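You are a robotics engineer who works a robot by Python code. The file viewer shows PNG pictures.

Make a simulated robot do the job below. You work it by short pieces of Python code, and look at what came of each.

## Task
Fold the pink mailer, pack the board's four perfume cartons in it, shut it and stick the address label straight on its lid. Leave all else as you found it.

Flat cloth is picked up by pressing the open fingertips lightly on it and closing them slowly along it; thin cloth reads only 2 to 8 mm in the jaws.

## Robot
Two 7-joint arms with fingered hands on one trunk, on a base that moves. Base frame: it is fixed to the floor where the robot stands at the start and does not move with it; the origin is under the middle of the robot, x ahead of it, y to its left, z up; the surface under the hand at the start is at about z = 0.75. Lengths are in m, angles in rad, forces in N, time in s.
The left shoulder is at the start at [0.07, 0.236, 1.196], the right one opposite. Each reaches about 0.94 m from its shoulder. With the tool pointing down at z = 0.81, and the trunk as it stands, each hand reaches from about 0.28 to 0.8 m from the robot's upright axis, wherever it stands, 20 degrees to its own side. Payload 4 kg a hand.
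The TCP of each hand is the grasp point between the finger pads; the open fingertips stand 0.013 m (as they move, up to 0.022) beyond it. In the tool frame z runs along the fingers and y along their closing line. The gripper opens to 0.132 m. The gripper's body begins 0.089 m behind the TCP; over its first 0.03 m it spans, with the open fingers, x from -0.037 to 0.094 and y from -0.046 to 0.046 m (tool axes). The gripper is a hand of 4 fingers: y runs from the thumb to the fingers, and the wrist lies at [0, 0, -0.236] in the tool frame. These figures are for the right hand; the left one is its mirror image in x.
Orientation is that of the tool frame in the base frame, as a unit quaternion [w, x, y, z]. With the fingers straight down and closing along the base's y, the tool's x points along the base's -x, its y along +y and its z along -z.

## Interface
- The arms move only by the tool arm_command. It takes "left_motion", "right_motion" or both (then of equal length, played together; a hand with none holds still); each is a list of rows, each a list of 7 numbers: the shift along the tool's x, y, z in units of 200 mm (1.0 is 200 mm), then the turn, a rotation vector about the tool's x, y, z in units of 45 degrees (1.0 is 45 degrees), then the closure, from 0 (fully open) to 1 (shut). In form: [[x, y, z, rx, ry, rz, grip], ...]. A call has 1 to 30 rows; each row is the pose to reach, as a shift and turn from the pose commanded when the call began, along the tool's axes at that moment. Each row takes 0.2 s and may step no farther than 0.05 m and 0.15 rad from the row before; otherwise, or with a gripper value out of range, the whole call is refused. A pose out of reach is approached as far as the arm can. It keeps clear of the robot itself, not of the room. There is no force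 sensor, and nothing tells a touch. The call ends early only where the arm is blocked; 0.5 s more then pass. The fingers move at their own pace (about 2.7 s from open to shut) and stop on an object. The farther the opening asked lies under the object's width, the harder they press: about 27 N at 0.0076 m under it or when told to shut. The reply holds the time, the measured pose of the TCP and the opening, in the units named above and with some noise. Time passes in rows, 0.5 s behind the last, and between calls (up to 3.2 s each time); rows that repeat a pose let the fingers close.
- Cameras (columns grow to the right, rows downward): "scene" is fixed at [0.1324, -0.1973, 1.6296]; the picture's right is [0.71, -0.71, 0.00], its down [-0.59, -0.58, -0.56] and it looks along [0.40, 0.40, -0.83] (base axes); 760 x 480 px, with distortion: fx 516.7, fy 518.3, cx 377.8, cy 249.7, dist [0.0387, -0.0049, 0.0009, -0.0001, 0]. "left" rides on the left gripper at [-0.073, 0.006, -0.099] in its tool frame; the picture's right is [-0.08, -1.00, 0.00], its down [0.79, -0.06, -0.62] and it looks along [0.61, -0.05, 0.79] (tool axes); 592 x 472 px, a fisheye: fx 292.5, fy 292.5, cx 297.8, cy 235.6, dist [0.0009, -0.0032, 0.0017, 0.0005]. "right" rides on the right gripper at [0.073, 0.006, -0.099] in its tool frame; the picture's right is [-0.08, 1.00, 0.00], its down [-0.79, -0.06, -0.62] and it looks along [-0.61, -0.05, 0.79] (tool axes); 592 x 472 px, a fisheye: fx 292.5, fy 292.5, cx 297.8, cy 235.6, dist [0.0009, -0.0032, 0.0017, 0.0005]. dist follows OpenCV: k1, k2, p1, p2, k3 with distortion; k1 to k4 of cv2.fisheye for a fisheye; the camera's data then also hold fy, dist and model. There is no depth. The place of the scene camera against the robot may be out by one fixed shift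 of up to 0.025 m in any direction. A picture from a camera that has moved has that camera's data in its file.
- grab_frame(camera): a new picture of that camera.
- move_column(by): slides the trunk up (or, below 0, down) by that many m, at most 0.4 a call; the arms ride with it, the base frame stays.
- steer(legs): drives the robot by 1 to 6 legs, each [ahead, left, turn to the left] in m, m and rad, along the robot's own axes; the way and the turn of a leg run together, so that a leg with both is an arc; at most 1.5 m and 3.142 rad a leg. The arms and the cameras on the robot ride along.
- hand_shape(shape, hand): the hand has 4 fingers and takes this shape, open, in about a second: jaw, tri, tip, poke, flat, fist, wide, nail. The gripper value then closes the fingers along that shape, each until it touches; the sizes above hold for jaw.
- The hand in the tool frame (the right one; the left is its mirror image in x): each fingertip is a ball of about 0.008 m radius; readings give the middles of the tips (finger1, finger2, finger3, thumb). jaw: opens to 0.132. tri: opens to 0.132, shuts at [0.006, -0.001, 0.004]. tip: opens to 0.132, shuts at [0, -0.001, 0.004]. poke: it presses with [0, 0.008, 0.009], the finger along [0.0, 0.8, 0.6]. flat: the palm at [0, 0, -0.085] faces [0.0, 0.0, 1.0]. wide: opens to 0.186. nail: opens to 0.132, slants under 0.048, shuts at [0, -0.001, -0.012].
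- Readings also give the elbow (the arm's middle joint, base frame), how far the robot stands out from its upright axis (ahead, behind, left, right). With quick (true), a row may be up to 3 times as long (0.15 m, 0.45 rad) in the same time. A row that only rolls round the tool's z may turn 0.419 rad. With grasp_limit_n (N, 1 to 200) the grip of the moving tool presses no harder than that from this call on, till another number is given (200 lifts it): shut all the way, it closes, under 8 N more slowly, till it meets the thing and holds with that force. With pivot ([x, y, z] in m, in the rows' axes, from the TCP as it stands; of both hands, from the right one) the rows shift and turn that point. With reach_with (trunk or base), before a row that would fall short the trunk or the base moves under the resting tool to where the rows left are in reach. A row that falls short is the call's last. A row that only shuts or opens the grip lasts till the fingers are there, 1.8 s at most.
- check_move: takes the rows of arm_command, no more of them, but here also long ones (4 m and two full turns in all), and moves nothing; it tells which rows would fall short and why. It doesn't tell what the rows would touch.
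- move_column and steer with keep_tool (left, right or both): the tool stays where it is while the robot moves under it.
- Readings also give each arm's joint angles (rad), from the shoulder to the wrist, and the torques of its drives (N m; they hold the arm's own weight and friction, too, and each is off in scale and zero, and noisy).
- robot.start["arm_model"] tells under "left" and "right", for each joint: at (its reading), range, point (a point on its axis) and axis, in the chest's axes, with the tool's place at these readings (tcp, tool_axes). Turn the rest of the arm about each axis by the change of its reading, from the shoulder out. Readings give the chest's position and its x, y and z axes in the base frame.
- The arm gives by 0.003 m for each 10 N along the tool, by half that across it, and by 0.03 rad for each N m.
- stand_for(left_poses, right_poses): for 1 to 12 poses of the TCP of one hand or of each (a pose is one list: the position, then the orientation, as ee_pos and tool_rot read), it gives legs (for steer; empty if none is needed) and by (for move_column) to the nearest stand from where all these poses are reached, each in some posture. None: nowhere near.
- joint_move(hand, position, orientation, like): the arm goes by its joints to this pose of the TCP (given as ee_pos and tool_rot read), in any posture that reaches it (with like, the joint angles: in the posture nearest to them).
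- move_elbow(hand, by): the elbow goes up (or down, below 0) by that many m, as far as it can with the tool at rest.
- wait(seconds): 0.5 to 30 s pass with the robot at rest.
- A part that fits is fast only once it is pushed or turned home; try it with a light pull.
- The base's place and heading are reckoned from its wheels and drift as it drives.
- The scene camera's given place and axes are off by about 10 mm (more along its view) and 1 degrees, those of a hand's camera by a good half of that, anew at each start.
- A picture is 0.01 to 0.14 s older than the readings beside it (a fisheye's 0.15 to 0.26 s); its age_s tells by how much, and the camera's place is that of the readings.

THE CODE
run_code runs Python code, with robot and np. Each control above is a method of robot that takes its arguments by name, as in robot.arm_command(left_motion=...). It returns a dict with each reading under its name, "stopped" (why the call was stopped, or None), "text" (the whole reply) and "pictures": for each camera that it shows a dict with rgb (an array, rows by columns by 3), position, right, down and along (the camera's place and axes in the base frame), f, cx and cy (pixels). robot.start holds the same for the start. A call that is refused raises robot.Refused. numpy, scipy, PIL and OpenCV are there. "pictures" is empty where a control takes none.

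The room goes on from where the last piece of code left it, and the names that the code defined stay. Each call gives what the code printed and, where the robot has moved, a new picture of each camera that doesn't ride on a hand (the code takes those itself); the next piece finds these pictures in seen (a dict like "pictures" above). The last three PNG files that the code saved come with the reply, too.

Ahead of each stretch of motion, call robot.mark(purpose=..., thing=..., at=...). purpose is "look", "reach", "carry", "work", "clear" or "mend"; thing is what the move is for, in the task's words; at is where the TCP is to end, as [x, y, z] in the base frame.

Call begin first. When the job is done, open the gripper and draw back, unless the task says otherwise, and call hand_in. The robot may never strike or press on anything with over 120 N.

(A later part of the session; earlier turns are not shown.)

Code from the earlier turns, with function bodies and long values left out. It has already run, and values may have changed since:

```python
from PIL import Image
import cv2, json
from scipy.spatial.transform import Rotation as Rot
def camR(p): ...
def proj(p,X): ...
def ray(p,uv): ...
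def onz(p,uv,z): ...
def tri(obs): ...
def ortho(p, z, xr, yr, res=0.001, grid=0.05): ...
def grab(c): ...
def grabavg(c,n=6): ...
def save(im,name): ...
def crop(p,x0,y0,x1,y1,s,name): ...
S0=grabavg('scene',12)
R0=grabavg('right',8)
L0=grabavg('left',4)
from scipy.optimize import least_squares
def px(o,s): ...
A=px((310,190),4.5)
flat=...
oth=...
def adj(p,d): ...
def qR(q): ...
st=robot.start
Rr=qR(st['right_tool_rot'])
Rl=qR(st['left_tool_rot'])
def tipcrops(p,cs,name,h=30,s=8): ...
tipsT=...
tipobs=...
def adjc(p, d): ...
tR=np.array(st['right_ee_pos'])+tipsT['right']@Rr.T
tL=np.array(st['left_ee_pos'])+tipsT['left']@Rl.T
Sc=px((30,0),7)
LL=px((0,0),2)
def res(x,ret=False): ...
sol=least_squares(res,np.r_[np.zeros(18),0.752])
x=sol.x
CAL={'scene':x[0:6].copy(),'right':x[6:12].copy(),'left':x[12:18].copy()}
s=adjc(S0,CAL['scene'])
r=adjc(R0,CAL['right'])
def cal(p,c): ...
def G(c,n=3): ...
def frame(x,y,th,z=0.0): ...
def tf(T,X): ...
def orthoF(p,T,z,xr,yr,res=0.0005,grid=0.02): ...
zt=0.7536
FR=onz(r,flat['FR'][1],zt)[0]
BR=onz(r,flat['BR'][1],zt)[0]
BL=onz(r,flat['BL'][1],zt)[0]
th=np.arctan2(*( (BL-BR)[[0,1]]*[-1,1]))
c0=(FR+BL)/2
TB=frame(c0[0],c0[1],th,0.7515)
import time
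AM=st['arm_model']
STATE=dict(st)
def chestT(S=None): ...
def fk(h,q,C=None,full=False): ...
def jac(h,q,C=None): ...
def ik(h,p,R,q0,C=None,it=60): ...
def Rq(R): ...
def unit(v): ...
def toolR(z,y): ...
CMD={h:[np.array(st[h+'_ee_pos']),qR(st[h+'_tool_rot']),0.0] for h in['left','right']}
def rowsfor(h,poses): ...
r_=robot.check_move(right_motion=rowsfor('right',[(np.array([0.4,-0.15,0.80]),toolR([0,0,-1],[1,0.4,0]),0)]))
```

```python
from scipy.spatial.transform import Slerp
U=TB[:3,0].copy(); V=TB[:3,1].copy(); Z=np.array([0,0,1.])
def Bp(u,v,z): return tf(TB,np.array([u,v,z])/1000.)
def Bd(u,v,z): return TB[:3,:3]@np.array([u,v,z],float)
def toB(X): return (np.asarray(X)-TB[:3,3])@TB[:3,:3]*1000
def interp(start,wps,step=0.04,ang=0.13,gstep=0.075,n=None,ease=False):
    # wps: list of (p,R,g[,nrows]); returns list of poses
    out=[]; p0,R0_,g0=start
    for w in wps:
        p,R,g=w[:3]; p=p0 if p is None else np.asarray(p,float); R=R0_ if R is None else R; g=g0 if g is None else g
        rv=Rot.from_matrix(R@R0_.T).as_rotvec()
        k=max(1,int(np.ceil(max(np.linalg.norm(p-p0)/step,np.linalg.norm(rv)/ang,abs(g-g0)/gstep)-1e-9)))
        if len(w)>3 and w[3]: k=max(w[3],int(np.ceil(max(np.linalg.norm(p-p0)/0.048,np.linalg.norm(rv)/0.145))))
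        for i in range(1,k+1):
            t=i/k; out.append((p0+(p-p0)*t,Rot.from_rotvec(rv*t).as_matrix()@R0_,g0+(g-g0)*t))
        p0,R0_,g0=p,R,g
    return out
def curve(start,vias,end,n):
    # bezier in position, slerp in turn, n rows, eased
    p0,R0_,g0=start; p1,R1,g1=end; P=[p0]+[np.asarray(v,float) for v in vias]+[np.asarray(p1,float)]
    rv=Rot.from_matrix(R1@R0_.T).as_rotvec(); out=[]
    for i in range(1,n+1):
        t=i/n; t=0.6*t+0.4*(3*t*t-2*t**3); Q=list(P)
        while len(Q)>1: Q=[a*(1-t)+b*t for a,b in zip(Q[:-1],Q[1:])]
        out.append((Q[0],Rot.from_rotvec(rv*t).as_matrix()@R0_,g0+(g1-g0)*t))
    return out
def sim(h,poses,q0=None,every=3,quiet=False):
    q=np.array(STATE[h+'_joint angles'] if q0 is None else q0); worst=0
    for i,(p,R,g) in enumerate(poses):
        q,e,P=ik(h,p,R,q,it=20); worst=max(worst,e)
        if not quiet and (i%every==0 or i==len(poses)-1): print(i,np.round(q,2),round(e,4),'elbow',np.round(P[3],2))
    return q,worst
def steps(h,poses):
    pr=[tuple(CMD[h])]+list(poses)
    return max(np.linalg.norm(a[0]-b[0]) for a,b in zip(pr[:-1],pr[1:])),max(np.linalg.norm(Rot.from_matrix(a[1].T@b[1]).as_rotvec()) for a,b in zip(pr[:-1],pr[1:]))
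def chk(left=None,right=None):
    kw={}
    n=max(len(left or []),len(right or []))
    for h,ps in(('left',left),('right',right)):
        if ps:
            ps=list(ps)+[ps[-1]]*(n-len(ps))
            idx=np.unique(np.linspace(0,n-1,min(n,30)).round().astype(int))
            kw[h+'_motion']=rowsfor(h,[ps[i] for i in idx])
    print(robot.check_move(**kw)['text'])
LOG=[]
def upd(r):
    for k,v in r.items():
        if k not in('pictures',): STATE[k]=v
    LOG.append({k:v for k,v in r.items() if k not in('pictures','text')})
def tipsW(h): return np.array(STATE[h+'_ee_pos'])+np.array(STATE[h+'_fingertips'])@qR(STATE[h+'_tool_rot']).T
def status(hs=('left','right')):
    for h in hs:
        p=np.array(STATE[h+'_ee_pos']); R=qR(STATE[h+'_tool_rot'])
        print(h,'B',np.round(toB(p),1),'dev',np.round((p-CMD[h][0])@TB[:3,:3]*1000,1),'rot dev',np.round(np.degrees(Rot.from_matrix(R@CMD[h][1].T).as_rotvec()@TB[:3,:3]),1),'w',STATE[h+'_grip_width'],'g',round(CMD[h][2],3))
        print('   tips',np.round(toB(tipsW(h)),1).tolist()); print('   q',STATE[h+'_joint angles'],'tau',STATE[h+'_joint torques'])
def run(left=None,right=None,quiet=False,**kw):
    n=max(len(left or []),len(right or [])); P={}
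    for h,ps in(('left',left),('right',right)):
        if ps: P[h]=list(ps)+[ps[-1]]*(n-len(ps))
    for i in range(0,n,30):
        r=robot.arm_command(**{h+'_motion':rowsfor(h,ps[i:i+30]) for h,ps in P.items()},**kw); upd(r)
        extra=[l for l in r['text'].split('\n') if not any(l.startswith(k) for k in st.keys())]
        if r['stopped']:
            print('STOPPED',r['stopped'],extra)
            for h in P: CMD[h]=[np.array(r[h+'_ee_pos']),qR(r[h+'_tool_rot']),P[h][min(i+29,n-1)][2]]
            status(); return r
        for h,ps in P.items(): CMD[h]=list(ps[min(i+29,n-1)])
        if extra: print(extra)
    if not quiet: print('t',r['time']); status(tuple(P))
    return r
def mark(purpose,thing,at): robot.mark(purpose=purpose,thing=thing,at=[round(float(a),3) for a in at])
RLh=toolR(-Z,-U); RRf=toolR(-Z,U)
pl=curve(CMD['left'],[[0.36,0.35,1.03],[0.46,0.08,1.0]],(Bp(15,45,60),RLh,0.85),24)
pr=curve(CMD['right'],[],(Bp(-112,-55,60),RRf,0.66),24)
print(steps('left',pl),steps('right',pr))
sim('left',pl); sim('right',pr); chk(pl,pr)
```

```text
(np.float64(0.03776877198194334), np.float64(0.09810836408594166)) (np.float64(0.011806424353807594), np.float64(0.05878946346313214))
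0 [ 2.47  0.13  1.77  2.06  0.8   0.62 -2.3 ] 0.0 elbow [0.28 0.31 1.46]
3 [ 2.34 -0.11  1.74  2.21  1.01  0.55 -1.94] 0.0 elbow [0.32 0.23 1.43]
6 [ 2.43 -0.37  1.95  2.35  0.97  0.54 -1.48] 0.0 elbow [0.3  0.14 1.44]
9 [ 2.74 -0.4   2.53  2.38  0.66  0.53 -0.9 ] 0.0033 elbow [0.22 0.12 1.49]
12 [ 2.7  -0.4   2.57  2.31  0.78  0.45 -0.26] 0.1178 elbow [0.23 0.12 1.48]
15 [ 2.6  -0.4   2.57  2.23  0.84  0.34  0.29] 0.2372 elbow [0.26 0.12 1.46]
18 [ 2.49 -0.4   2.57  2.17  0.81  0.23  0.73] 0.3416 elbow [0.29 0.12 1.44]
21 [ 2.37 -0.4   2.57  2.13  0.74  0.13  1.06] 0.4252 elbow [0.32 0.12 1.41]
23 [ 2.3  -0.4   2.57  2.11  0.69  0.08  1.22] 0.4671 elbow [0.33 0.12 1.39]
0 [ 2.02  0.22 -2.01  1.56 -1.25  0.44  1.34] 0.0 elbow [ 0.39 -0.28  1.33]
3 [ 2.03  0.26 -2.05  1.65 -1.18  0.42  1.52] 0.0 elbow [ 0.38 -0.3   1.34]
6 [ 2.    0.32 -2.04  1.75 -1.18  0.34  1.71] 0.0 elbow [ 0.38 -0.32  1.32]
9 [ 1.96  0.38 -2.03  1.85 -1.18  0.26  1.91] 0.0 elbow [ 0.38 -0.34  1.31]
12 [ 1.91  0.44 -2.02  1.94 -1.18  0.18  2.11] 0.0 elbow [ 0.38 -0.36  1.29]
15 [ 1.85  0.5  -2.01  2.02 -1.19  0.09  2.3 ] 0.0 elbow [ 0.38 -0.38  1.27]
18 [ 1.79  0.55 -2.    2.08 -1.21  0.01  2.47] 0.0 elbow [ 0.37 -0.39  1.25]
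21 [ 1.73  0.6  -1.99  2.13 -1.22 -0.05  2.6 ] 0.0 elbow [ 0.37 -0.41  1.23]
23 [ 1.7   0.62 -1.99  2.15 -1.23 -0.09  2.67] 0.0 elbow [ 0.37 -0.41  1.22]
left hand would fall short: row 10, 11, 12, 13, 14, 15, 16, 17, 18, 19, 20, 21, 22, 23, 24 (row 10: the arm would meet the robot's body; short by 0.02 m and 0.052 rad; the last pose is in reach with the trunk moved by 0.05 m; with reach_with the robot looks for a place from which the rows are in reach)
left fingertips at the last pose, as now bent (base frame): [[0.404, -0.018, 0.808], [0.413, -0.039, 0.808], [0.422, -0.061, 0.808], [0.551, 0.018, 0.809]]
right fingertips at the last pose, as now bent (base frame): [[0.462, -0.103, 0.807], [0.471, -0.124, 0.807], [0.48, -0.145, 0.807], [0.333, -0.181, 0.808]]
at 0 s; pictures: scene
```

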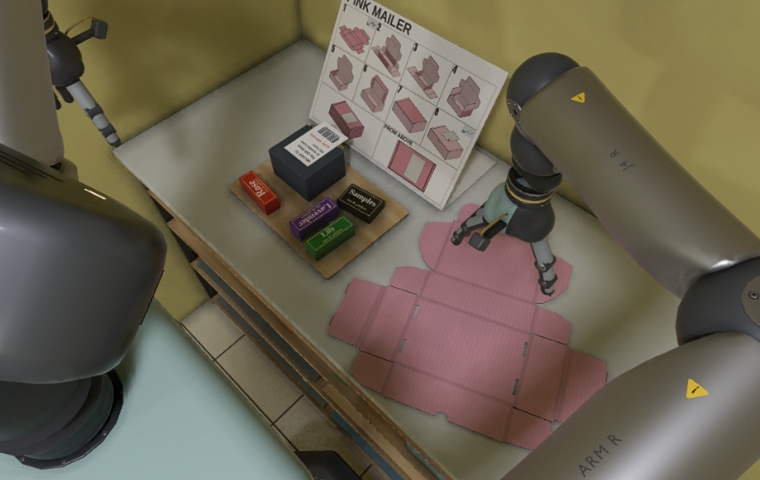

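```python
def ik_el(h,p,R,q0,el,C=None,it=60):
    # IK with the elbow drawn toward a swivel angle (0=up, 90=outward, 180=down)
    q=np.array(q0,float); rg=np.array(AM[h]['range']); sg=1 if h=='left' else -1
    C=chestT() if C is None else C
    sh=tf(C,AM[h]['point'][1]); wr=p-R[:,2]*0.24; a=unit(wr-sh); up=unit(Z-a*(a@Z)); out=np.cross(up,a)*sg
    d=up*np.cos(np.radians(el))+out*np.sin(np.radians(el)); nrm=np.cross(a,d)
    def f(q):
        W,P,Ax=fk(h,q,C,True)
        return np.r_[W[:3,3]-p,0.3*Rot.from_matrix(R@W[:3,:3].T).as_rotvec(),0.1*(unit((P[3]-sh)-a*((P[3]-sh)@a))-d)]
    s=least_squares(f,np.clip(q,rg[:,0]+1e-3,rg[:,1]-1e-3),bounds=(rg[:,0],rg[:,1]),max_nfev=it)
    W,P,Ax=fk(h,s.x,C,True)
    return s.x,np.linalg.norm(s.fun[:6]),P
def scan(h,p,R,dz=0,els=(20,40,60,80,100,120)):
    C=chestT(); C[2,3]+=dz; q=STATE[h+'_joint angles']
    for el in els:
        q,e,P=ik_el(h,p,R,q,el,C); print(el,np.round(q,2),round(e,4),'elbow',np.round(P[3],2))
scan('left',Bp(15,45,10),RLh); print()
scan('left',Bp(15,45,10),RLh,0.1); print()
scan('left',Bp(15,45,10),toolR(Bd(0.3,-0.4,-1),-U)); print()
scan('right',Bp(-112,-55,10),RRf); print()
scan('right',Bp(-112,-55,10),toolR(-Z,-U)); print()
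for via in ([[0.50,0.55,1.03],[0.52,0.15,0.98]],[[0.45,0.5,0.98],[0.47,0.10,0.93]]):
    pl=curve(CMD['left'],via,(Bp(15,45,60),RLh,0.85),24); chk(pl)
```

```text
20 [ 1.39 -0.4   2.44  0.19  1.47  0.88  2.17] 0.1101 elbow [0.39 0.12 1.11]
40 [ 1.34 -0.4   2.31  0.09  1.47  0.8   2.23] 0.1029 elbow [0.38 0.12 1.1 ]
60 [ 1.3  -0.4   2.24  0.03  1.47  0.75  2.28] 0.0984 elbow [0.38 0.12 1.09]
80 [ 1.27 -0.4   2.32  0.03  1.47  0.85  2.28] 0.0977 elbow [0.38 0.12 1.08]
100 [ 1.25 -0.4   2.44  0.03  1.45  0.99  2.26] 0.1004 elbow [0.37 0.12 1.07]
120 [ 1.21 -0.4   2.56  0.03  1.38  1.13  2.2 ] 0.1065 elbow [0.37 0.12 1.06]

20 [ 1.17 -0.4   1.73  0.03  1.37  0.25  2.29] 0.0805 elbow [0.37 0.13 1.16]
40 [ 1.15 -0.4   1.81  0.03  1.34  0.34  2.27] 0.0773 elbow [0.37 0.13 1.15]
60 [ 1.13 -0.4   1.9   0.03  1.3   0.46  2.24] 0.0755 elbow [0.36 0.13 1.14]
80 [ 1.09 -0.4   2.04  0.03  1.23  0.61  2.17] 0.0773 elbow [0.36 0.13 1.13]
100 [ 1.06 -0.38  2.22  0.03  1.13  0.78  2.05] 0.0836 elbow [0.35 0.13 1.12]
120 [ 1.03 -0.4   2.35  0.03  1.    0.92  1.92] 0.0924 elbow [0.34 0.12 1.11]

20 [ 1.72 -0.4   2.57  1.85  1.22 -0.52  0.42] 0.1591 elbow [0.4  0.12 1.22]
40 [ 1.71 -0.4   2.57  1.85  1.22 -0.54  0.41] 0.1592 elbow [0.4  0.12 1.21]
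60 [ 1.69 -0.4   2.57  1.84  1.22 -0.56  0.4 ] 0.1594 elbow [0.4  0.12 1.21]
80 [ 1.68 -0.4   2.57  1.84  1.22 -0.57  0.4 ] 0.1597 elbow [0.4  0.12 1.21]
100 [ 1.67 -0.4   2.57  1.84  1.23 -0.58  0.39] 0.1599 elbow [0.4  0.12 1.2 ]
120 [ 1.67 -0.4   2.57  1.84  1.23 -0.58  0.39] 0.1599 elbow [0.4  0.12 1.2 ]

20 [ 1.98  0.23 -2.57  2.1  -0.64 -0.03  2.82] 0.0113 elbow [ 0.39 -0.3   1.31]
40 [ 1.91  0.37 -2.47  2.1  -0.75 -0.07  2.73] 0.0 elbow [ 0.39 -0.34  1.28]
60 [ 1.65  0.57 -2.11  2.08 -1.1  -0.17  2.62] 0.0 elbow [ 0.38 -0.4   1.21]
80 [ 1.31  0.66 -1.66  2.04 -1.44 -0.3   2.54] 0.0 elbow [ 0.35 -0.42  1.12]
100 [ 1.18  0.71 -1.53  2.04 -1.47 -0.36  2.47] 0.015 elbow [ 0.33 -0.44  1.09]
120 [ 1.06  0.75 -1.42  2.04 -1.47 -0.42  2.4 ] 0.0311 elbow [ 0.31 -0.45  1.07]

20 [ 1.98  0.23 -2.57  2.1  -0.64 -0.03 -0.32] 0.0114 elbow [ 0.39 -0.3   1.31]
40 [ 1.91  0.37 -2.47  2.1  -0.75 -0.07 -0.41] 0.0 elbow [ 0.39 -0.34  1.28]
60 [ 1.65  0.57 -2.11  2.08 -1.1  -0.17 -0.52] 0.0 elbow [ 0.38 -0.4   1.21]
80 [ 1.31  0.66 -1.66  2.04 -1.44 -0.3  -0.6 ] 0.0 elbow [ 0.35 -0.42  1.12]
100 [ 1.18  0.71 -1.53  2.04 -1.47 -0.36 -0.67] 0.0149 elbow [ 0.33 -0.44  1.09]
120 [ 1.06  0.76 -1.42  2.04 -1.47 -0.42 -0.74] 0.0311 elbow [ 0.31 -0.45  1.07]

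left hand would fall short: row 13, 14, 15, 16, 17, 18, 19, 20, 21, 22, 23, 24 (row 13: the arm would meet the robot's body; short by 0.025 m and 0.07 rad; the last pose is in reach with the trunk moved by 0.05 m; with reach_with the robot looks for a place from which the rows are in reach)
left fingertips at the last pose, as now bent (base frame): [[0.404, -0.018, 0.808], [0.413, -0.039, 0.808], [0.422, -0.061, 0.808], [0.551, 0.018, 0.809]]
left hand would fall short: row 12, 13, 14, 15, 16, 17, 18, 19, 20, 21, 22, 23, 24 (row 12: the arm would meet the robot's body; short by 0.029 m and 0.07 rad; the last pose is in reach with the trunk moved by 0.05 m; with reach_with the robot looks for a place from which the rows are in reach)
left fingertips at the last pose, as now bent (base frame): [[0.404, -0.018, 0.808], [0.413, -0.039, 0.808], [0.422, -0.061, 0.808], [0.551, 0.018, 0.809]]
at 0 s; pictures: scene
```

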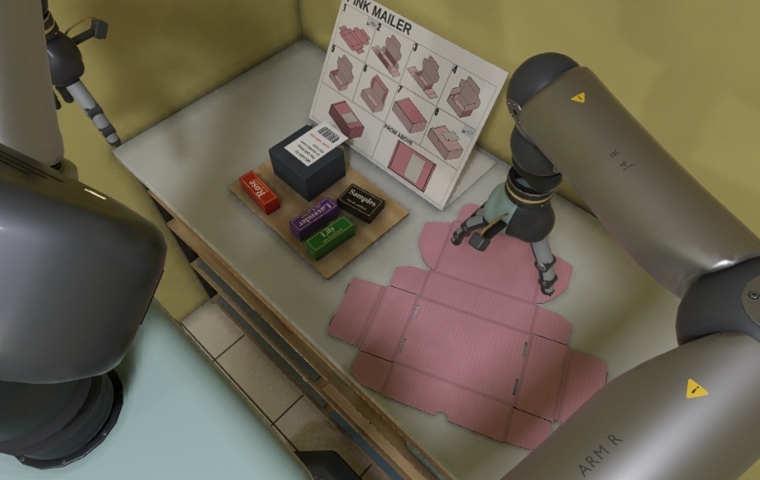

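```python
print(onz(s,[LL(228,304),LL(607,78)],0.7515))
print('card corners',onz(s,[(443,209),(309,118)],0.7515))
qs=np.array(st['left_joint angles'])
qn=np.array([1.8,0.2,-2.0,1.8,-1.1,0.2,0.0])
for el in (30,45,60,75):
    q,e,P=ik_el('left',Bp(15,45,10),RLh,qn,el); print(el,np.round(q,2),round(e,4),np.round(P[3],2))
def segdist(X,a,b):
    d=b-a; t=np.clip((X-a)@d/max(d@d,1e-9),0,1); return np.linalg.norm(X-a-t*d)
def jpath(h,qa,qb,n=12,pr=False):
    Wa=fk(h,qa); Wb=fk(h,qb); out=[]
    for t in np.linspace(0,1,n):
        W,P,Ax=fk(h,qa+(qb-qa)*t,None,True)
        out.append((W,P,segdist(W[:3,3],Wa[:3,3],Wb[:3,3])))
        if pr: print(round(t,2),'tcp',np.round(W[:3,3],2),'z',np.round(W[:3,2],2),'wr',np.round(P[5],2),'el',np.round(P[3],2),'dev',round(out[-1][2],2))
    return out
qg,e,P=ik_el('left',np.array([0.46,0.2,1.02]),RLh,qn,50); print(qg,e)
_=jpath('left',qs,qg,pr=True)
```

```text
[[0.3075 0.8268 0.7515]
 [0.8911 0.8304 0.7515]]
card corners [[0.7021 0.1696 0.7515]
 [0.6924 0.5854 0.7515]]
30 [ 1.9  -0.13 -2.45  1.63 -0.63  0.27  0.57] 0.0 [0.4  0.17 1.28]
45 [ 1.75  0.   -2.23  1.59 -0.91  0.17  0.41] 0.0 [0.41 0.21 1.24]
60 [ 1.59  0.09 -1.99  1.55 -1.15  0.03  0.28] 0.0 [0.42 0.24 1.19]
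75 [ 1.41  0.14 -1.74  1.5  -1.37 -0.14  0.18] 0.0 [0.41 0.26 1.14]
[ 2.4035  0.6342 -2.2131  2.0697 -1.1793  0.5216  0.1471] 1.1249447088177935e-10
0.0 tcp [0.26 0.61 1.02] z [ 0. -0. -1.] wr [0.26 0.61 1.26] el [0.24 0.34 1.48] dev 0.0
0.09 tcp [0.07 0.68 1.08] z [-0.24  0.18 -0.96] wr [0.13 0.64 1.3 ] el [0.24 0.35 1.48] dev 0.21
0.18 tcp [-0.12  0.67  1.17] z [-0.52  0.2  -0.83] wr [0.01 0.62 1.37] el [0.23 0.36 1.48] dev 0.41
0.27 tcp [-0.27  0.56  1.29] z [-0.76  0.06 -0.65] wr [-0.09  0.54  1.45] el [0.23 0.37 1.48] dev 0.59
0.36 tcp [-0.33  0.38  1.41] z [-0.86 -0.2  -0.47] wr [-0.13  0.43  1.52] el [0.23 0.37 1.48] dev 0.74
0.45 tcp [-0.3   0.18  1.49] z [-0.8  -0.5  -0.33] wr [-0.11  0.3   1.57] el [0.23 0.37 1.47] dev 0.83
0.55 tcp [-0.17  0.01  1.53] z [-0.58 -0.76 -0.29] wr [-0.04  0.18  1.6 ] el [0.24 0.37 1.47] dev 0.83
0.64 tcp [ 0.01 -0.11  1.5 ] z [-0.28 -0.89 -0.37] wr [0.08 0.1  1.59] el [0.25 0.38 1.46] dev 0.73
0.73 tcp [ 0.21 -0.15  1.41] z [ 0.01 -0.85 -0.53] wr [0.21 0.05 1.54] el [0.26 0.38 1.45] dev 0.58
0.82 tcp [ 0.37 -0.09  1.28] z [ 0.18 -0.64 -0.74] wr [0.33 0.06 1.46] el [0.27 0.39 1.44] dev 0.4
0.91 tcp [0.46 0.04 1.14] z [ 0.18 -0.33 -0.93] wr [0.42 0.11 1.36] el [0.28 0.41 1.42] dev 0.2
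1.0 tcp [0.46 0.2  1.02] z [-0. -0. -1.] wr [0.46 0.2  1.26] el [0.28 0.42 1.4 ] dev 0.0
at 0 s; pictures: none, as the robot has not moved
```

```python
from scipy.optimize import minimize
C0=chestT()
_AX={h:[unit(a) for a in AM[h]['axis']] for h in AM}
def rotm(a,t):
    K=np.array([[0,-a[2],a[1]],[a[2],0,-a[0]],[-a[1],a[0],0]]); return np.eye(3)+np.sin(t)*K+(1-np.cos(t))*K@K
def fk(h,q,C=None,full=False):
    m=AM[h]; C=chestT() if C is None else C; R=C[:3,:3].copy(); t=C[:3,3].copy(); pts=[]; axs=[]
    for i in range(7):
        a=_AX[h][i]; p=np.array(m['point'][i]); pts.append(R@p+t); axs.append(R@a)
        Ri=rotm(a,q[i]-m['at'][i]); t=t+R@(p-Ri@p); R=R@Ri
    W=np.eye(4); W[:3,:3]=R@np.array(m['tool_axes']).T; W[:3,3]=R@np.array(m['tcp'])+t
    return (W,np.array(pts),np.array(axs)) if full else W
rgL=np.array(AM['left']['range'])
def viol(W,P):
    v=0; T=W[:3,3]
    for X,r in((T,0.12),(P[5],0.09),(P[3],0.10)):
        v+=max(0,X[1]+r-0.78)**2+max(0,X[0]+r-0.74)**2+max(0,0.87+r-X[2])**2*(X[0]>0.15)+max(0,0.2-X[0])**2*(X[1]<0.36)
    v+=max(0,0.22-P[3][1])**2+max(0,0.1-T[1])**2
    return v
def cost(x,nv,q0,qg,show=False):
    Q=[q0]+list(x.reshape(nv,7))+[qg]; c=0
    for a,b in zip(Q[:-1],Q[1:]):
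        o=jpath('left',a,b,9,show)
        c+=0.02*np.sum((a-b)**2)+sum(np.linalg.norm(m[0][:3,3]-n[0][:3,3]) for m,n in zip(o[:-1],o[1:]))
        zl=min(o[0][0][2,3],o[-1][0][2,3])
        for W,P,d in o: c+=300*(viol(W,P)+max(0,d-0.15)**2+max(0,zl-0.03-W[2,3])**2)
    return c
qg,e,P=ik_el('left',np.array([0.47,0.12,1.0]),RLh,qn,50)
t0=time.time()
for nv,x0 in((1,np.array([1.2,0.3,0,0.5,-0.8,0,-1.0])),(2,np.array([1.6,0.2,1.0,0.7,-0.3,1,-1.8, 1.3,0.3,-1.0,0.7,-1.0,-0.5,-0.3]))):
    so=minimize(cost,x0,args=(nv,qs,qg),method='L-BFGS-B',bounds=[(a+0.1,b-0.1) for a,b in rgL]*nv,options={'maxiter':60})
    print(nv,so.fun,so.x.reshape(nv,7),time.time()-t0); cost(so.x,nv,qs,qg,True)
    if nv==1: so1=so
```

```text
1 224.22508047415255 [[ 2.8671  2.4656  2.4656  2.4133 -1.3661  1.9071 -1.0084]] 0.8391740322113037
0.0 tcp [0.26 0.61 1.02] z [ 0. -0. -1.] wr [0.26 0.61 1.26] el [0.24 0.34 1.48] dev 0.0
0.12 tcp [0.17 0.54 0.93] z [-0.17 -0.35 -0.92] wr [0.21 0.62 1.15] el [0.22 0.43 1.45] dev 0.13
0.25 tcp [0.1  0.43 0.89] z [-0.26 -0.69 -0.67] wr [0.16 0.59 1.05] el [0.18 0.5  1.39] dev 0.21
0.38 tcp [0.07 0.32 0.9 ] z [-0.28 -0.92 -0.29] wr [0.13 0.54 0.96] el [0.14 0.55 1.32] dev 0.23
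0.5 tcp [0.06 0.23 0.94] z [-0.25 -0.96  0.15] wr [0.12 0.46 0.91] el [0.11 0.58 1.24] dev 0.2
0.62 tcp [0.06 0.18 1.  ] z [-0.22 -0.81  0.55] wr [0.11 0.37 0.87] el [0.07 0.58 1.15] dev 0.15
0.75 tcp [0.07 0.17 1.07] z [-0.18 -0.51  0.84] wr [0.12 0.29 0.87] el [0.04 0.56 1.06] dev 0.09
0.88 tcp [0.09 0.18 1.12] z [-0.15 -0.15  0.98] wr [0.13 0.22 0.88] el [0.02 0.51 0.98] dev 0.04
1.0 tcp [0.11 0.21 1.14] z [-0.12  0.2   0.97] wr [0.14 0.16 0.91] el [0.02 0.44 0.92] dev 0.0
0.0 tcp [0.11 0.21 1.14] z [-0.12  0.2   0.97] wr [0.14 0.16 0.91] el [0.02 0.44 0.92] dev 0.0
0.12 tcp [0.03 0.18 1.12] z [ 0.26 -0.09  0.96] wr [-0.03  0.2   0.9 ] el [-0.    0.5   0.97] dev 0.09
0.25 tcp [-0.06  0.19  1.16] z [ 0.5  -0.44  0.75] wr [-0.18  0.3   0.99] el [-0.01  0.55  1.05] dev 0.18
0.38 tcp [-0.11  0.23  1.28] z [ 0.56 -0.71  0.43] wr [-0.24  0.4   1.17] el [0.01 0.58 1.14] dev 0.26
0.5 tcp [-0.05  0.23  1.41] z [ 0.51 -0.86  0.08] wr [-0.17  0.43  1.39] el [0.06 0.58 1.24] dev 0.31
0.62 tcp [0.11 0.16 1.48] z [ 0.41 -0.88 -0.26] wr [0.01 0.37 1.54] el [0.13 0.56 1.32] dev 0.34
0.75 tcp [0.29 0.07 1.42] z [ 0.29 -0.76 -0.59] wr [0.22 0.25 1.55] el [0.2  0.51 1.37] dev 0.34
0.88 tcp [0.42 0.03 1.22] z [ 0.15 -0.47 -0.87] wr [0.39 0.14 1.43] el [0.27 0.44 1.39] dev 0.22
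1.0 tcp [0.47 0.12 1.  ] z [-0. -0. -1.] wr [0.47 0.12 1.24] el [0.33 0.37 1.39] dev 0.0
2 1.9301513249122546 [[ 1.708  -0.1303  1.1358  1.8088 -0.0235  1.9071 -1.7438]
 [ 0.4895  1.8772 -0.4471  1.8533 -1.3661  1.9071 -0.3569]] 28.718432188034058
0.0 tcp [0.26 0.61 1.02] z [ 0. -0. -1.] wr [0.26 0.61 1.26] el [0.24 0.34 1.48] dev 0.0
0.12 tcp [0.19 0.62 1.04] z [-0.26  0.01 -0.97] wr [0.25 0.62 1.27] el [0.27 0.33 1.46] dev 0.07
0.25 tcp [0.13 0.62 1.08] z [-0.48 -0.01 -0.88] wr [0.25 0.63 1.29] el [0.3  0.31 1.44] dev 0.12
0.38 tcp [0.1  0.62 1.14] z [-0.66 -0.05 -0.75] wr [0.25 0.63 1.31] el [0.33 0.3  1.42] dev 0.15
0.5 tcp [0.08 0.6  1.19] z [-0.78 -0.11 -0.62] wr [0.26 0.62 1.34] el [0.35 0.28 1.39] dev 0.15
0.62 tcp [0.08 0.57 1.24] z [-0.84 -0.19 -0.5 ] wr [0.28 0.61 1.36] el [0.37 0.27 1.36] dev 0.14
0.75 tcp [0.1  0.53 1.28] z [-0.87 -0.26 -0.41] wr [0.31 0.6  1.38] el [0.39 0.25 1.33] dev 0.1
0.88 tcp [0.14 0.5  1.31] z [-0.87 -0.33 -0.37] wr [0.34 0.57 1.4 ] el [0.4  0.24 1.29] dev 0.06
1.0 tcp [0.18 0.46 1.32] z [-0.86 -0.38 -0.36] wr [0.38 0.55 1.41] el [0.41 0.22 1.26] dev 0.0
0.0 tcp [0.18 0.46 1.32] z [-0.86 -0.38 -0.36] wr [0.38 0.55 1.41] el [0.41 0.22 1.26] dev 0.0
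0.12 tcp [0.14 0.45 1.35] z [-0.79 -0.5  -0.36] wr [0.33 0.57 1.43] el [0.41 0.3  1.21] dev 0.05
0.25 tcp [0.12 0.43 1.38] z [-0.75 -0.56 -0.35] wr [0.3  0.56 1.46] el [0.38 0.38 1.17] dev 0.08
0.38 tcp [0.13 0.4  1.4 ] z [-0.75 -0.59 -0.31] wr [0.31 0.54 1.48] el [0.34 0.45 1.14] dev 0.11
0.5 tcp [0.17 0.36 1.41] z [-0.75 -0.63 -0.21] wr [0.35 0.51 1.46] el [0.27 0.51 1.12] dev 0.13
0.62 tcp [0.22 0.33 1.39] z [-0.72 -0.69 -0.08] wr [0.39 0.5  1.41] el [0.21 0.55 1.14] dev 0.14
0.75 tcp [0.27 0.32 1.35] z [-0.61 -0.79  0.04] wr [0.41 0.51 1.34] el [0.14 0.58 1.17] dev 0.11
0.88 tcp [0.3  0.33 1.29] z [-0.43 -0.9   0.1 ] wr [0.4  0.54 1.27] el [0.09 0.58 1.22] dev 0.06
1.0 tcp [0.3  0.35 1.23] z [-0.21 -0.98  0.05] wr [0.35 0.58 1.22] el [0.05 0.57 1.29] dev 0.0
0.0 tcp [0.3  0.35 1.23] z [-0.21 -0.98  0.05] wr [0.35 0.58 1.22] el [0.05 0.57 1.29] dev 0.0
0.12 tcp [0.31 0.33 1.18] z [-0.25 -0.97  0.04] wr [0.37 0.56 1.17] el [0.07 0.58 1.23] dev 0.03
0.25 tcp [0.33 0.28 1.13] z [-0.34 -0.94 -0.02] wr [0.41 0.51 1.14] el [0.11 0.58 1.19] dev 0.04
0.38 tcp [0.35 0.23 1.1 ] z [-0.44 -0.89 -0.13] wr [0.45 0.44 1.13] el [0.17 0.57 1.17] dev 0.04
0.5 tcp [0.36 0.17 1.07] z [-0.52 -0.8  -0.3 ] wr [0.48 0.36 1.14] el [0.23 0.54 1.17] dev 0.06
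0.62 tcp [0.37 0.12 1.04] z [-0.53 -0.67 -0.52] wr [0.5  0.28 1.17] el [0.28 0.51 1.2 ] dev 0.08
0.75 tcp [0.39 0.09 1.02] z [-0.46 -0.48 -0.75] wr [0.49 0.21 1.19] el [0.32 0.47 1.25] dev 0.08
0.88 tcp [0.42 0.09 1.  ] z [-0.27 -0.25 -0.93] wr [0.48 0.15 1.22] el [0.34 0.42 1.32] dev 0.06
1.0 tcp [0.47 0.12 1.  ] z [-0. -0. -1.] wr [0.47 0.12 1.24] el [0.33 0.37 1.39] dev 0.0
at 0 s; pictures: none, as the robot has not moved
```

```python
mark('reach','front wall of the pink mailer',Bp(-112,-55,60))
r=robot.hand_shape(shape='nail',hand='right'); upd(r); print(r['text'])
p=G('right',2); crop(p,0,0,592,472,1.6,'a.png')
ps=G('scene',2); crop(ps,420,150,600,330,4,'b.png')
```

```text
time: 0.9
left_ee_pos: [0.2654, 0.6074, 1.0184]
left_tool_rot: [-0.001, 0.0, 1.0, 0.0]
left_grip_width: 0.1315
left_shape: jaw
left_fingertips: [[-0.0226, 0.0744, 0.0045], [-0.0006, 0.0739, 0.0055], [0.0229, 0.0734, 0.0049], [-0.0005, -0.0755, 0.0036]]
left_joint angles: [2.615, 0.211, 1.833, 2.026, 0.599, 0.675, -2.452]
left_joint torques: [8.65, -9.93, -6.64, -6.59, -0.08, -0.09, 0.04]
left_elbow: [0.2417, 0.338, 1.4799]
right_ee_pos: [0.5546, -0.0505, 0.9628]
right_tool_rot: [-0.001, -0.001, 1.0, -0.001]
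right_grip_width: 0.1319
right_shape: nail
right_fingertips: [[0.0227, 0.1, -0.0099], [-0.0001, 0.0739, 0.0058], [-0.0226, 0.1, -0.0107], [-0.0007, -0.076, 0.0038]]
right_joint angles: [1.881, 0.257, -1.782, 1.503, -1.463, 0.307, 1.232]
right_joint torques: [22.81, 1.67, 8.76, -2.74, 0.17, 0.07, -0.03]
right_elbow: [0.4017, -0.2948, 1.296]
trunk travel left (down, up): [-0.675, 0.265]
robot x, y, heading: [-0.0018, 0.0005, 0.0]
stands out: [0.605, 0.288, 0.691, 0.364]
chest position: [0.0025, 0.0025, 1.1957]
chest axes: [[1.0, 0.0, -0.0033], [0.0, 1.0, -0.0013], [0.0033, 0.0013, 1.0]]
at 1 s; pictures: scene, a.png, b.png
```

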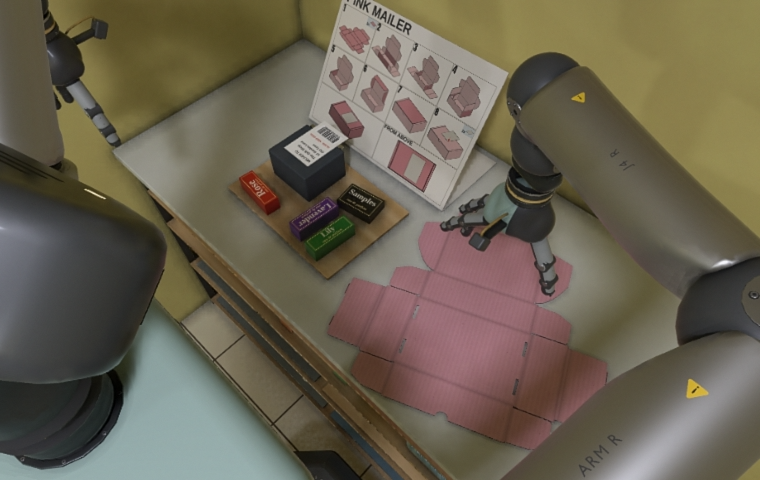

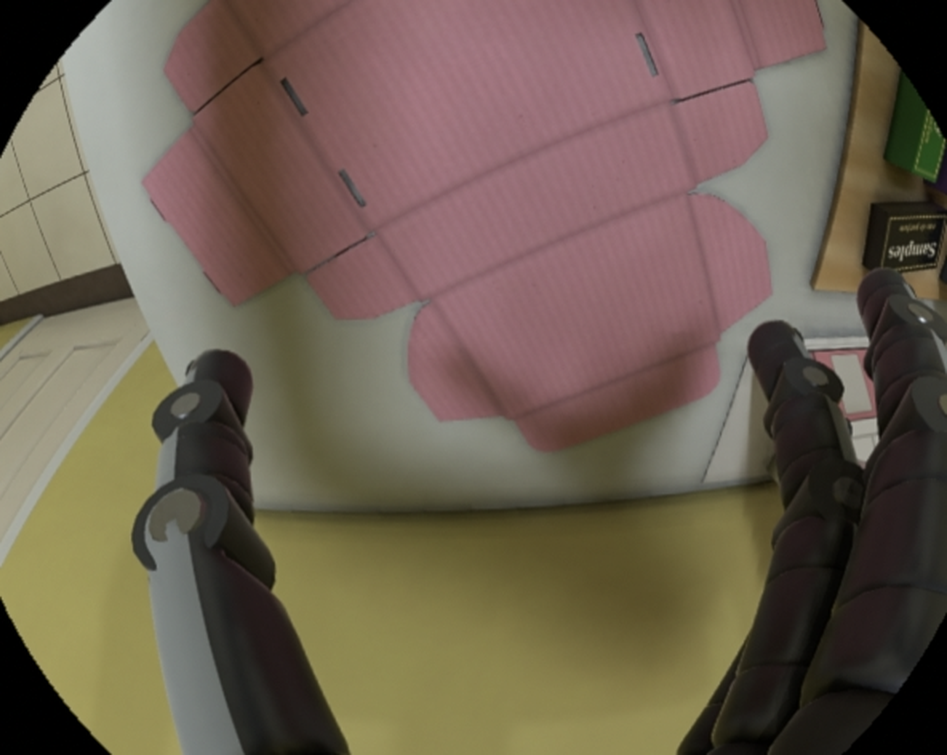

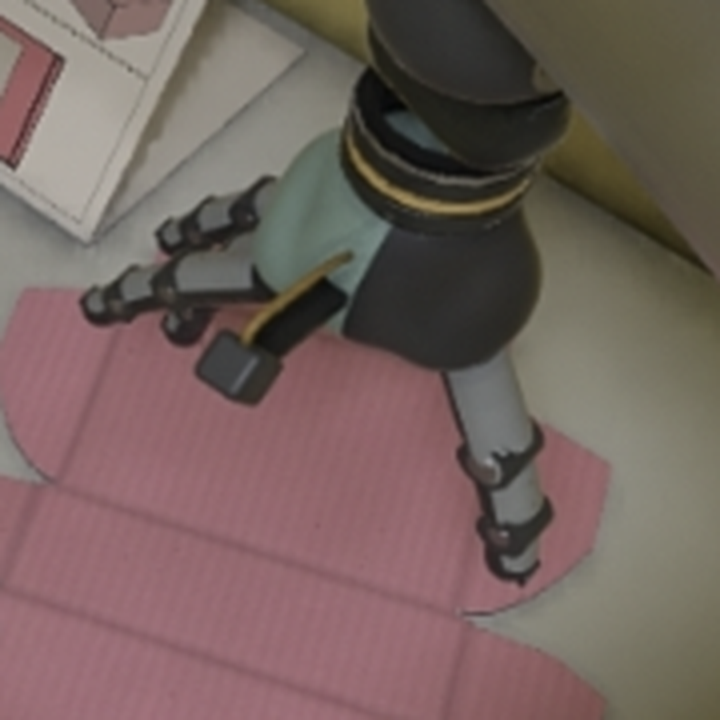

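```python
def Rz(d): return Rot.from_euler('z',d,degrees=True).as_matrix()
pl=curve(CMD['left'],[],(np.array([0.38,0.46,1.10]),Rz(25)@CMD['left'][1],0.7),14)
pr=curve(CMD['right'],[],(Bp(-120,-55,45),RRf,0.70),14)
print(steps('left',pl),steps('right',pr)); chk(pl,pr)
```

```text
(np.float64(0.017396210550897725), np.float64(0.03727270195585554)) (np.float64(0.021535902696008285), np.float64(0.10055552536996376))
every row is in reach
left fingertips at the last pose, as now bent (base frame): [[0.368, 0.536, 1.097], [0.347, 0.526, 1.097], [0.327, 0.517, 1.097], [0.411, 0.39, 1.098]]
right fingertips at the last pose, as now bent (base frame): [[0.479, -0.096, 0.807], [0.464, -0.127, 0.792], [0.497, -0.139, 0.807], [0.325, -0.185, 0.793]]
at 1 s; pictures: scene
```

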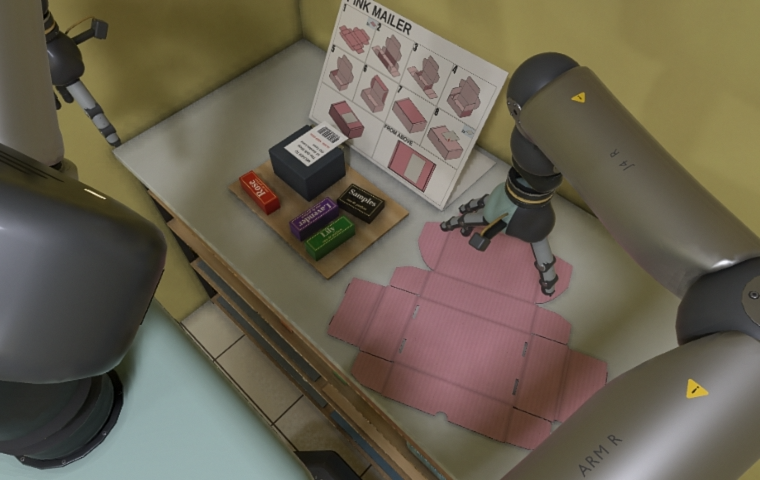

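```python
run(pl,pr)
R1=grabavg('right',4); L1=grabavg('left',4); S1=grabavg('scene',4); ST1=dict(STATE)
crop(R1,0,0,592,472,2,'a.png'); crop(L1,0,0,592,472,2,'b.png')
print(STATE['right_fingertips'],STATE['left_fingertips'])
```

```text
["left joints allow a turn about the tool's z of: [1.571, -4.712]", "right joints allow a turn about the tool's z of: [0.349, -5.76]"]
t 4.8
left B [ 99.3 517.5 350. ] dev [-1.3 -1.1  1.5] rot dev [ 0.2 -0.  -0. ] w 0.039 g 0.7
   tips [[121.1, 545.9, 345.4], [98.2, 545.5, 345.3], [74.7, 544.7, 345.1], [101.0, 488.2, 347.4]]
   q [2.723, -0.19, 2.11, 2.08, 0.728, 0.852, -1.52] tau [10.85, -4.41, -6.66, -6.87, -0.04, -0.11, -0.03]
right B [-121.   -56.2   44.5] dev [-1.  -1.2 -0.5] rot dev [ 0.2 -0.   0. ] w 0.0391 g 0.7
   tips [[-24.6, -33.0, 51.0], [-93.0, -56.5, 55.0], [-24.6, -79.1, 52.4], [-149.1, -56.8, 56.0]]
   q [1.686, 0.628, -2.023, 2.171, -1.196, -0.136, 2.674] tau [18.82, 0.85, 8.06, -0.51, -0.02, -0.12, -0.08]
[[0.0232, 0.0964, -0.0064], [-0.0003, 0.028, -0.0105], [-0.0229, 0.0964, -0.0079], [-0.0005, -0.0281, -0.0115]] [[-0.023, 0.0274, 0.0047], [-0.0001, 0.028, 0.0048], [0.0234, 0.0281, 0.005], [-0.0005, -0.0294, 0.0025]]
at 5 s; pictures: scene, a.png, b.png
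```

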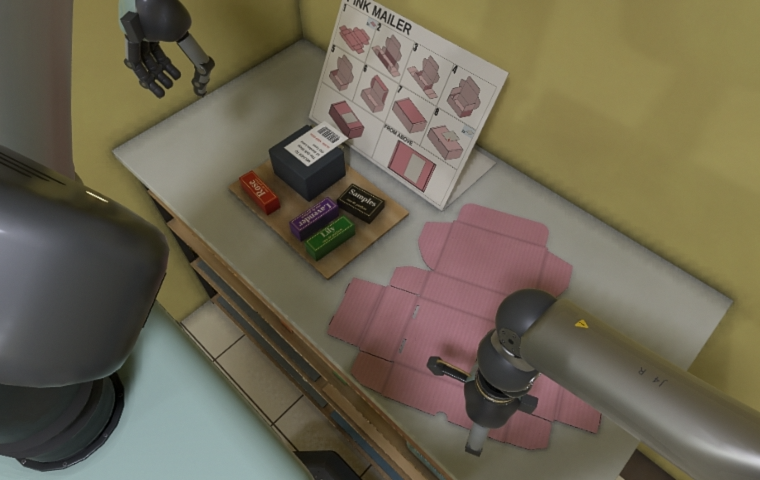

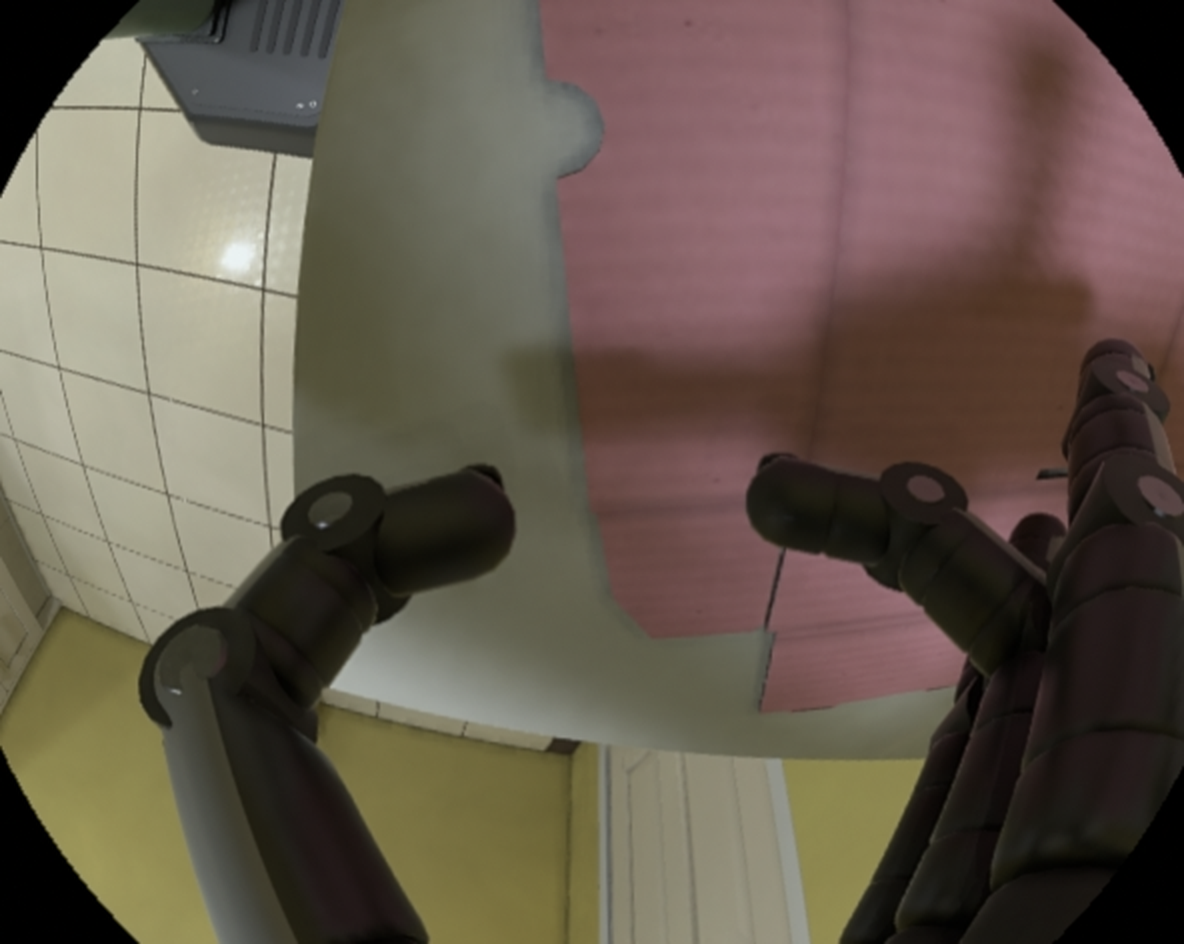

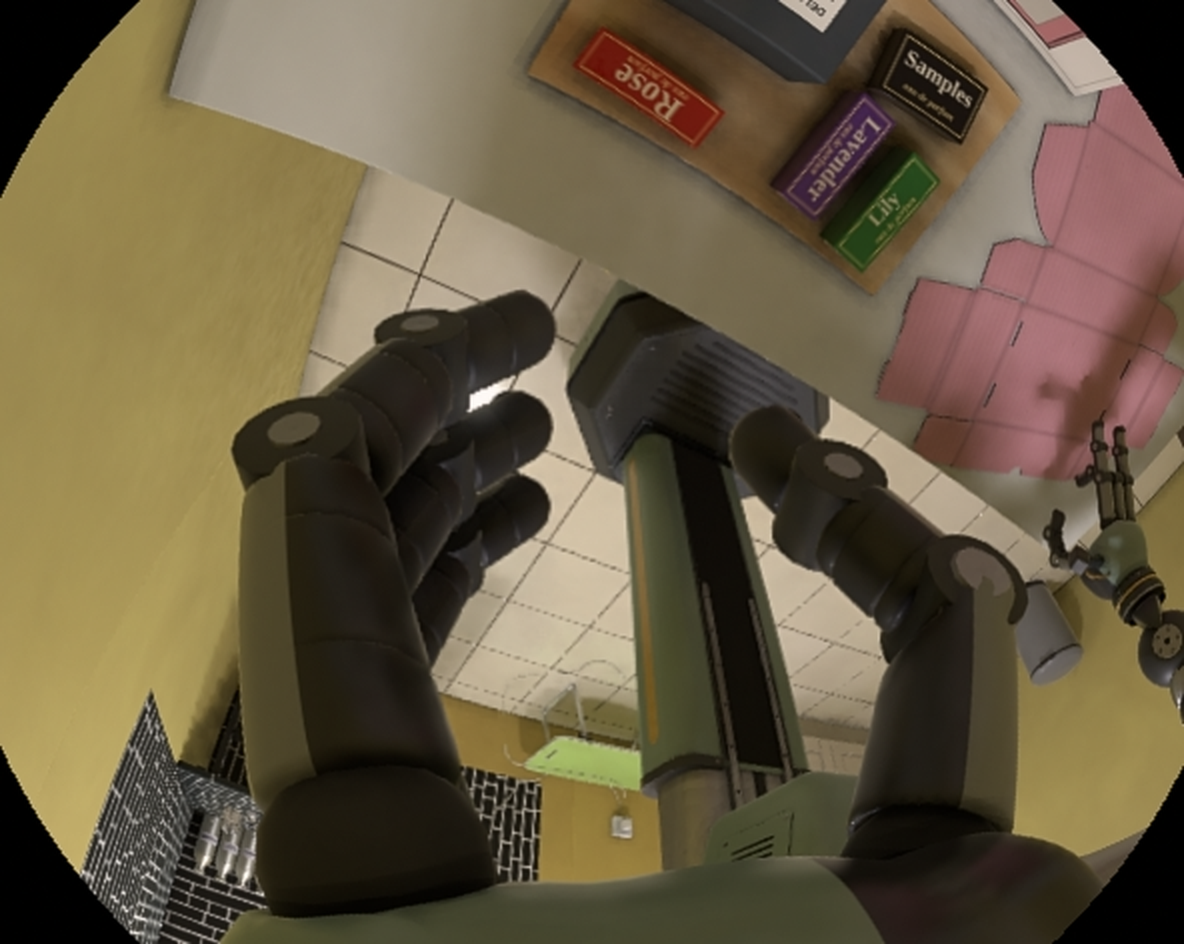

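```python
def gcrop(p,x0,y0,x1,y1,s,g=0.6):
    im=np.array(Image.fromarray(p['rgb']).crop((x0,y0,x1,y1)).resize((int((x1-x0)*s),int((y1-y0)*s)),Image.BICUBIC))
    return np.clip((im/255.)**g*255,0,255).astype(np.uint8)
save(gcrop(R1,130,210,490,380,4),'a.png')
r1=cal(R1,'right'); s1=cal(S1,'scene'); l1=cal(L1,'left')
save(orthoF(r1,TB,0.002,(-0.19,0.02),(-0.27,0.05),0.0003),'b.png')
save(orthoF(l1,TB,0.002,(-0.17,0.36),(-0.27,0.27),0.0006),'c.png')
print(proj(r1,tipsW('right')),proj(l1,tipsW('left')))
```

```text
[[553.5818 184.9374]
 [400.1819 247.674 ]
 [518.5323 270.088 ]
 [241.3276 258.7275]] [[258.0666 165.2371]
 [257.0932 213.9452]
 [257.9497 254.471 ]
 [388.5249 223.3995]]
at 5 s; pictures: a.png, b.png, c.png
```

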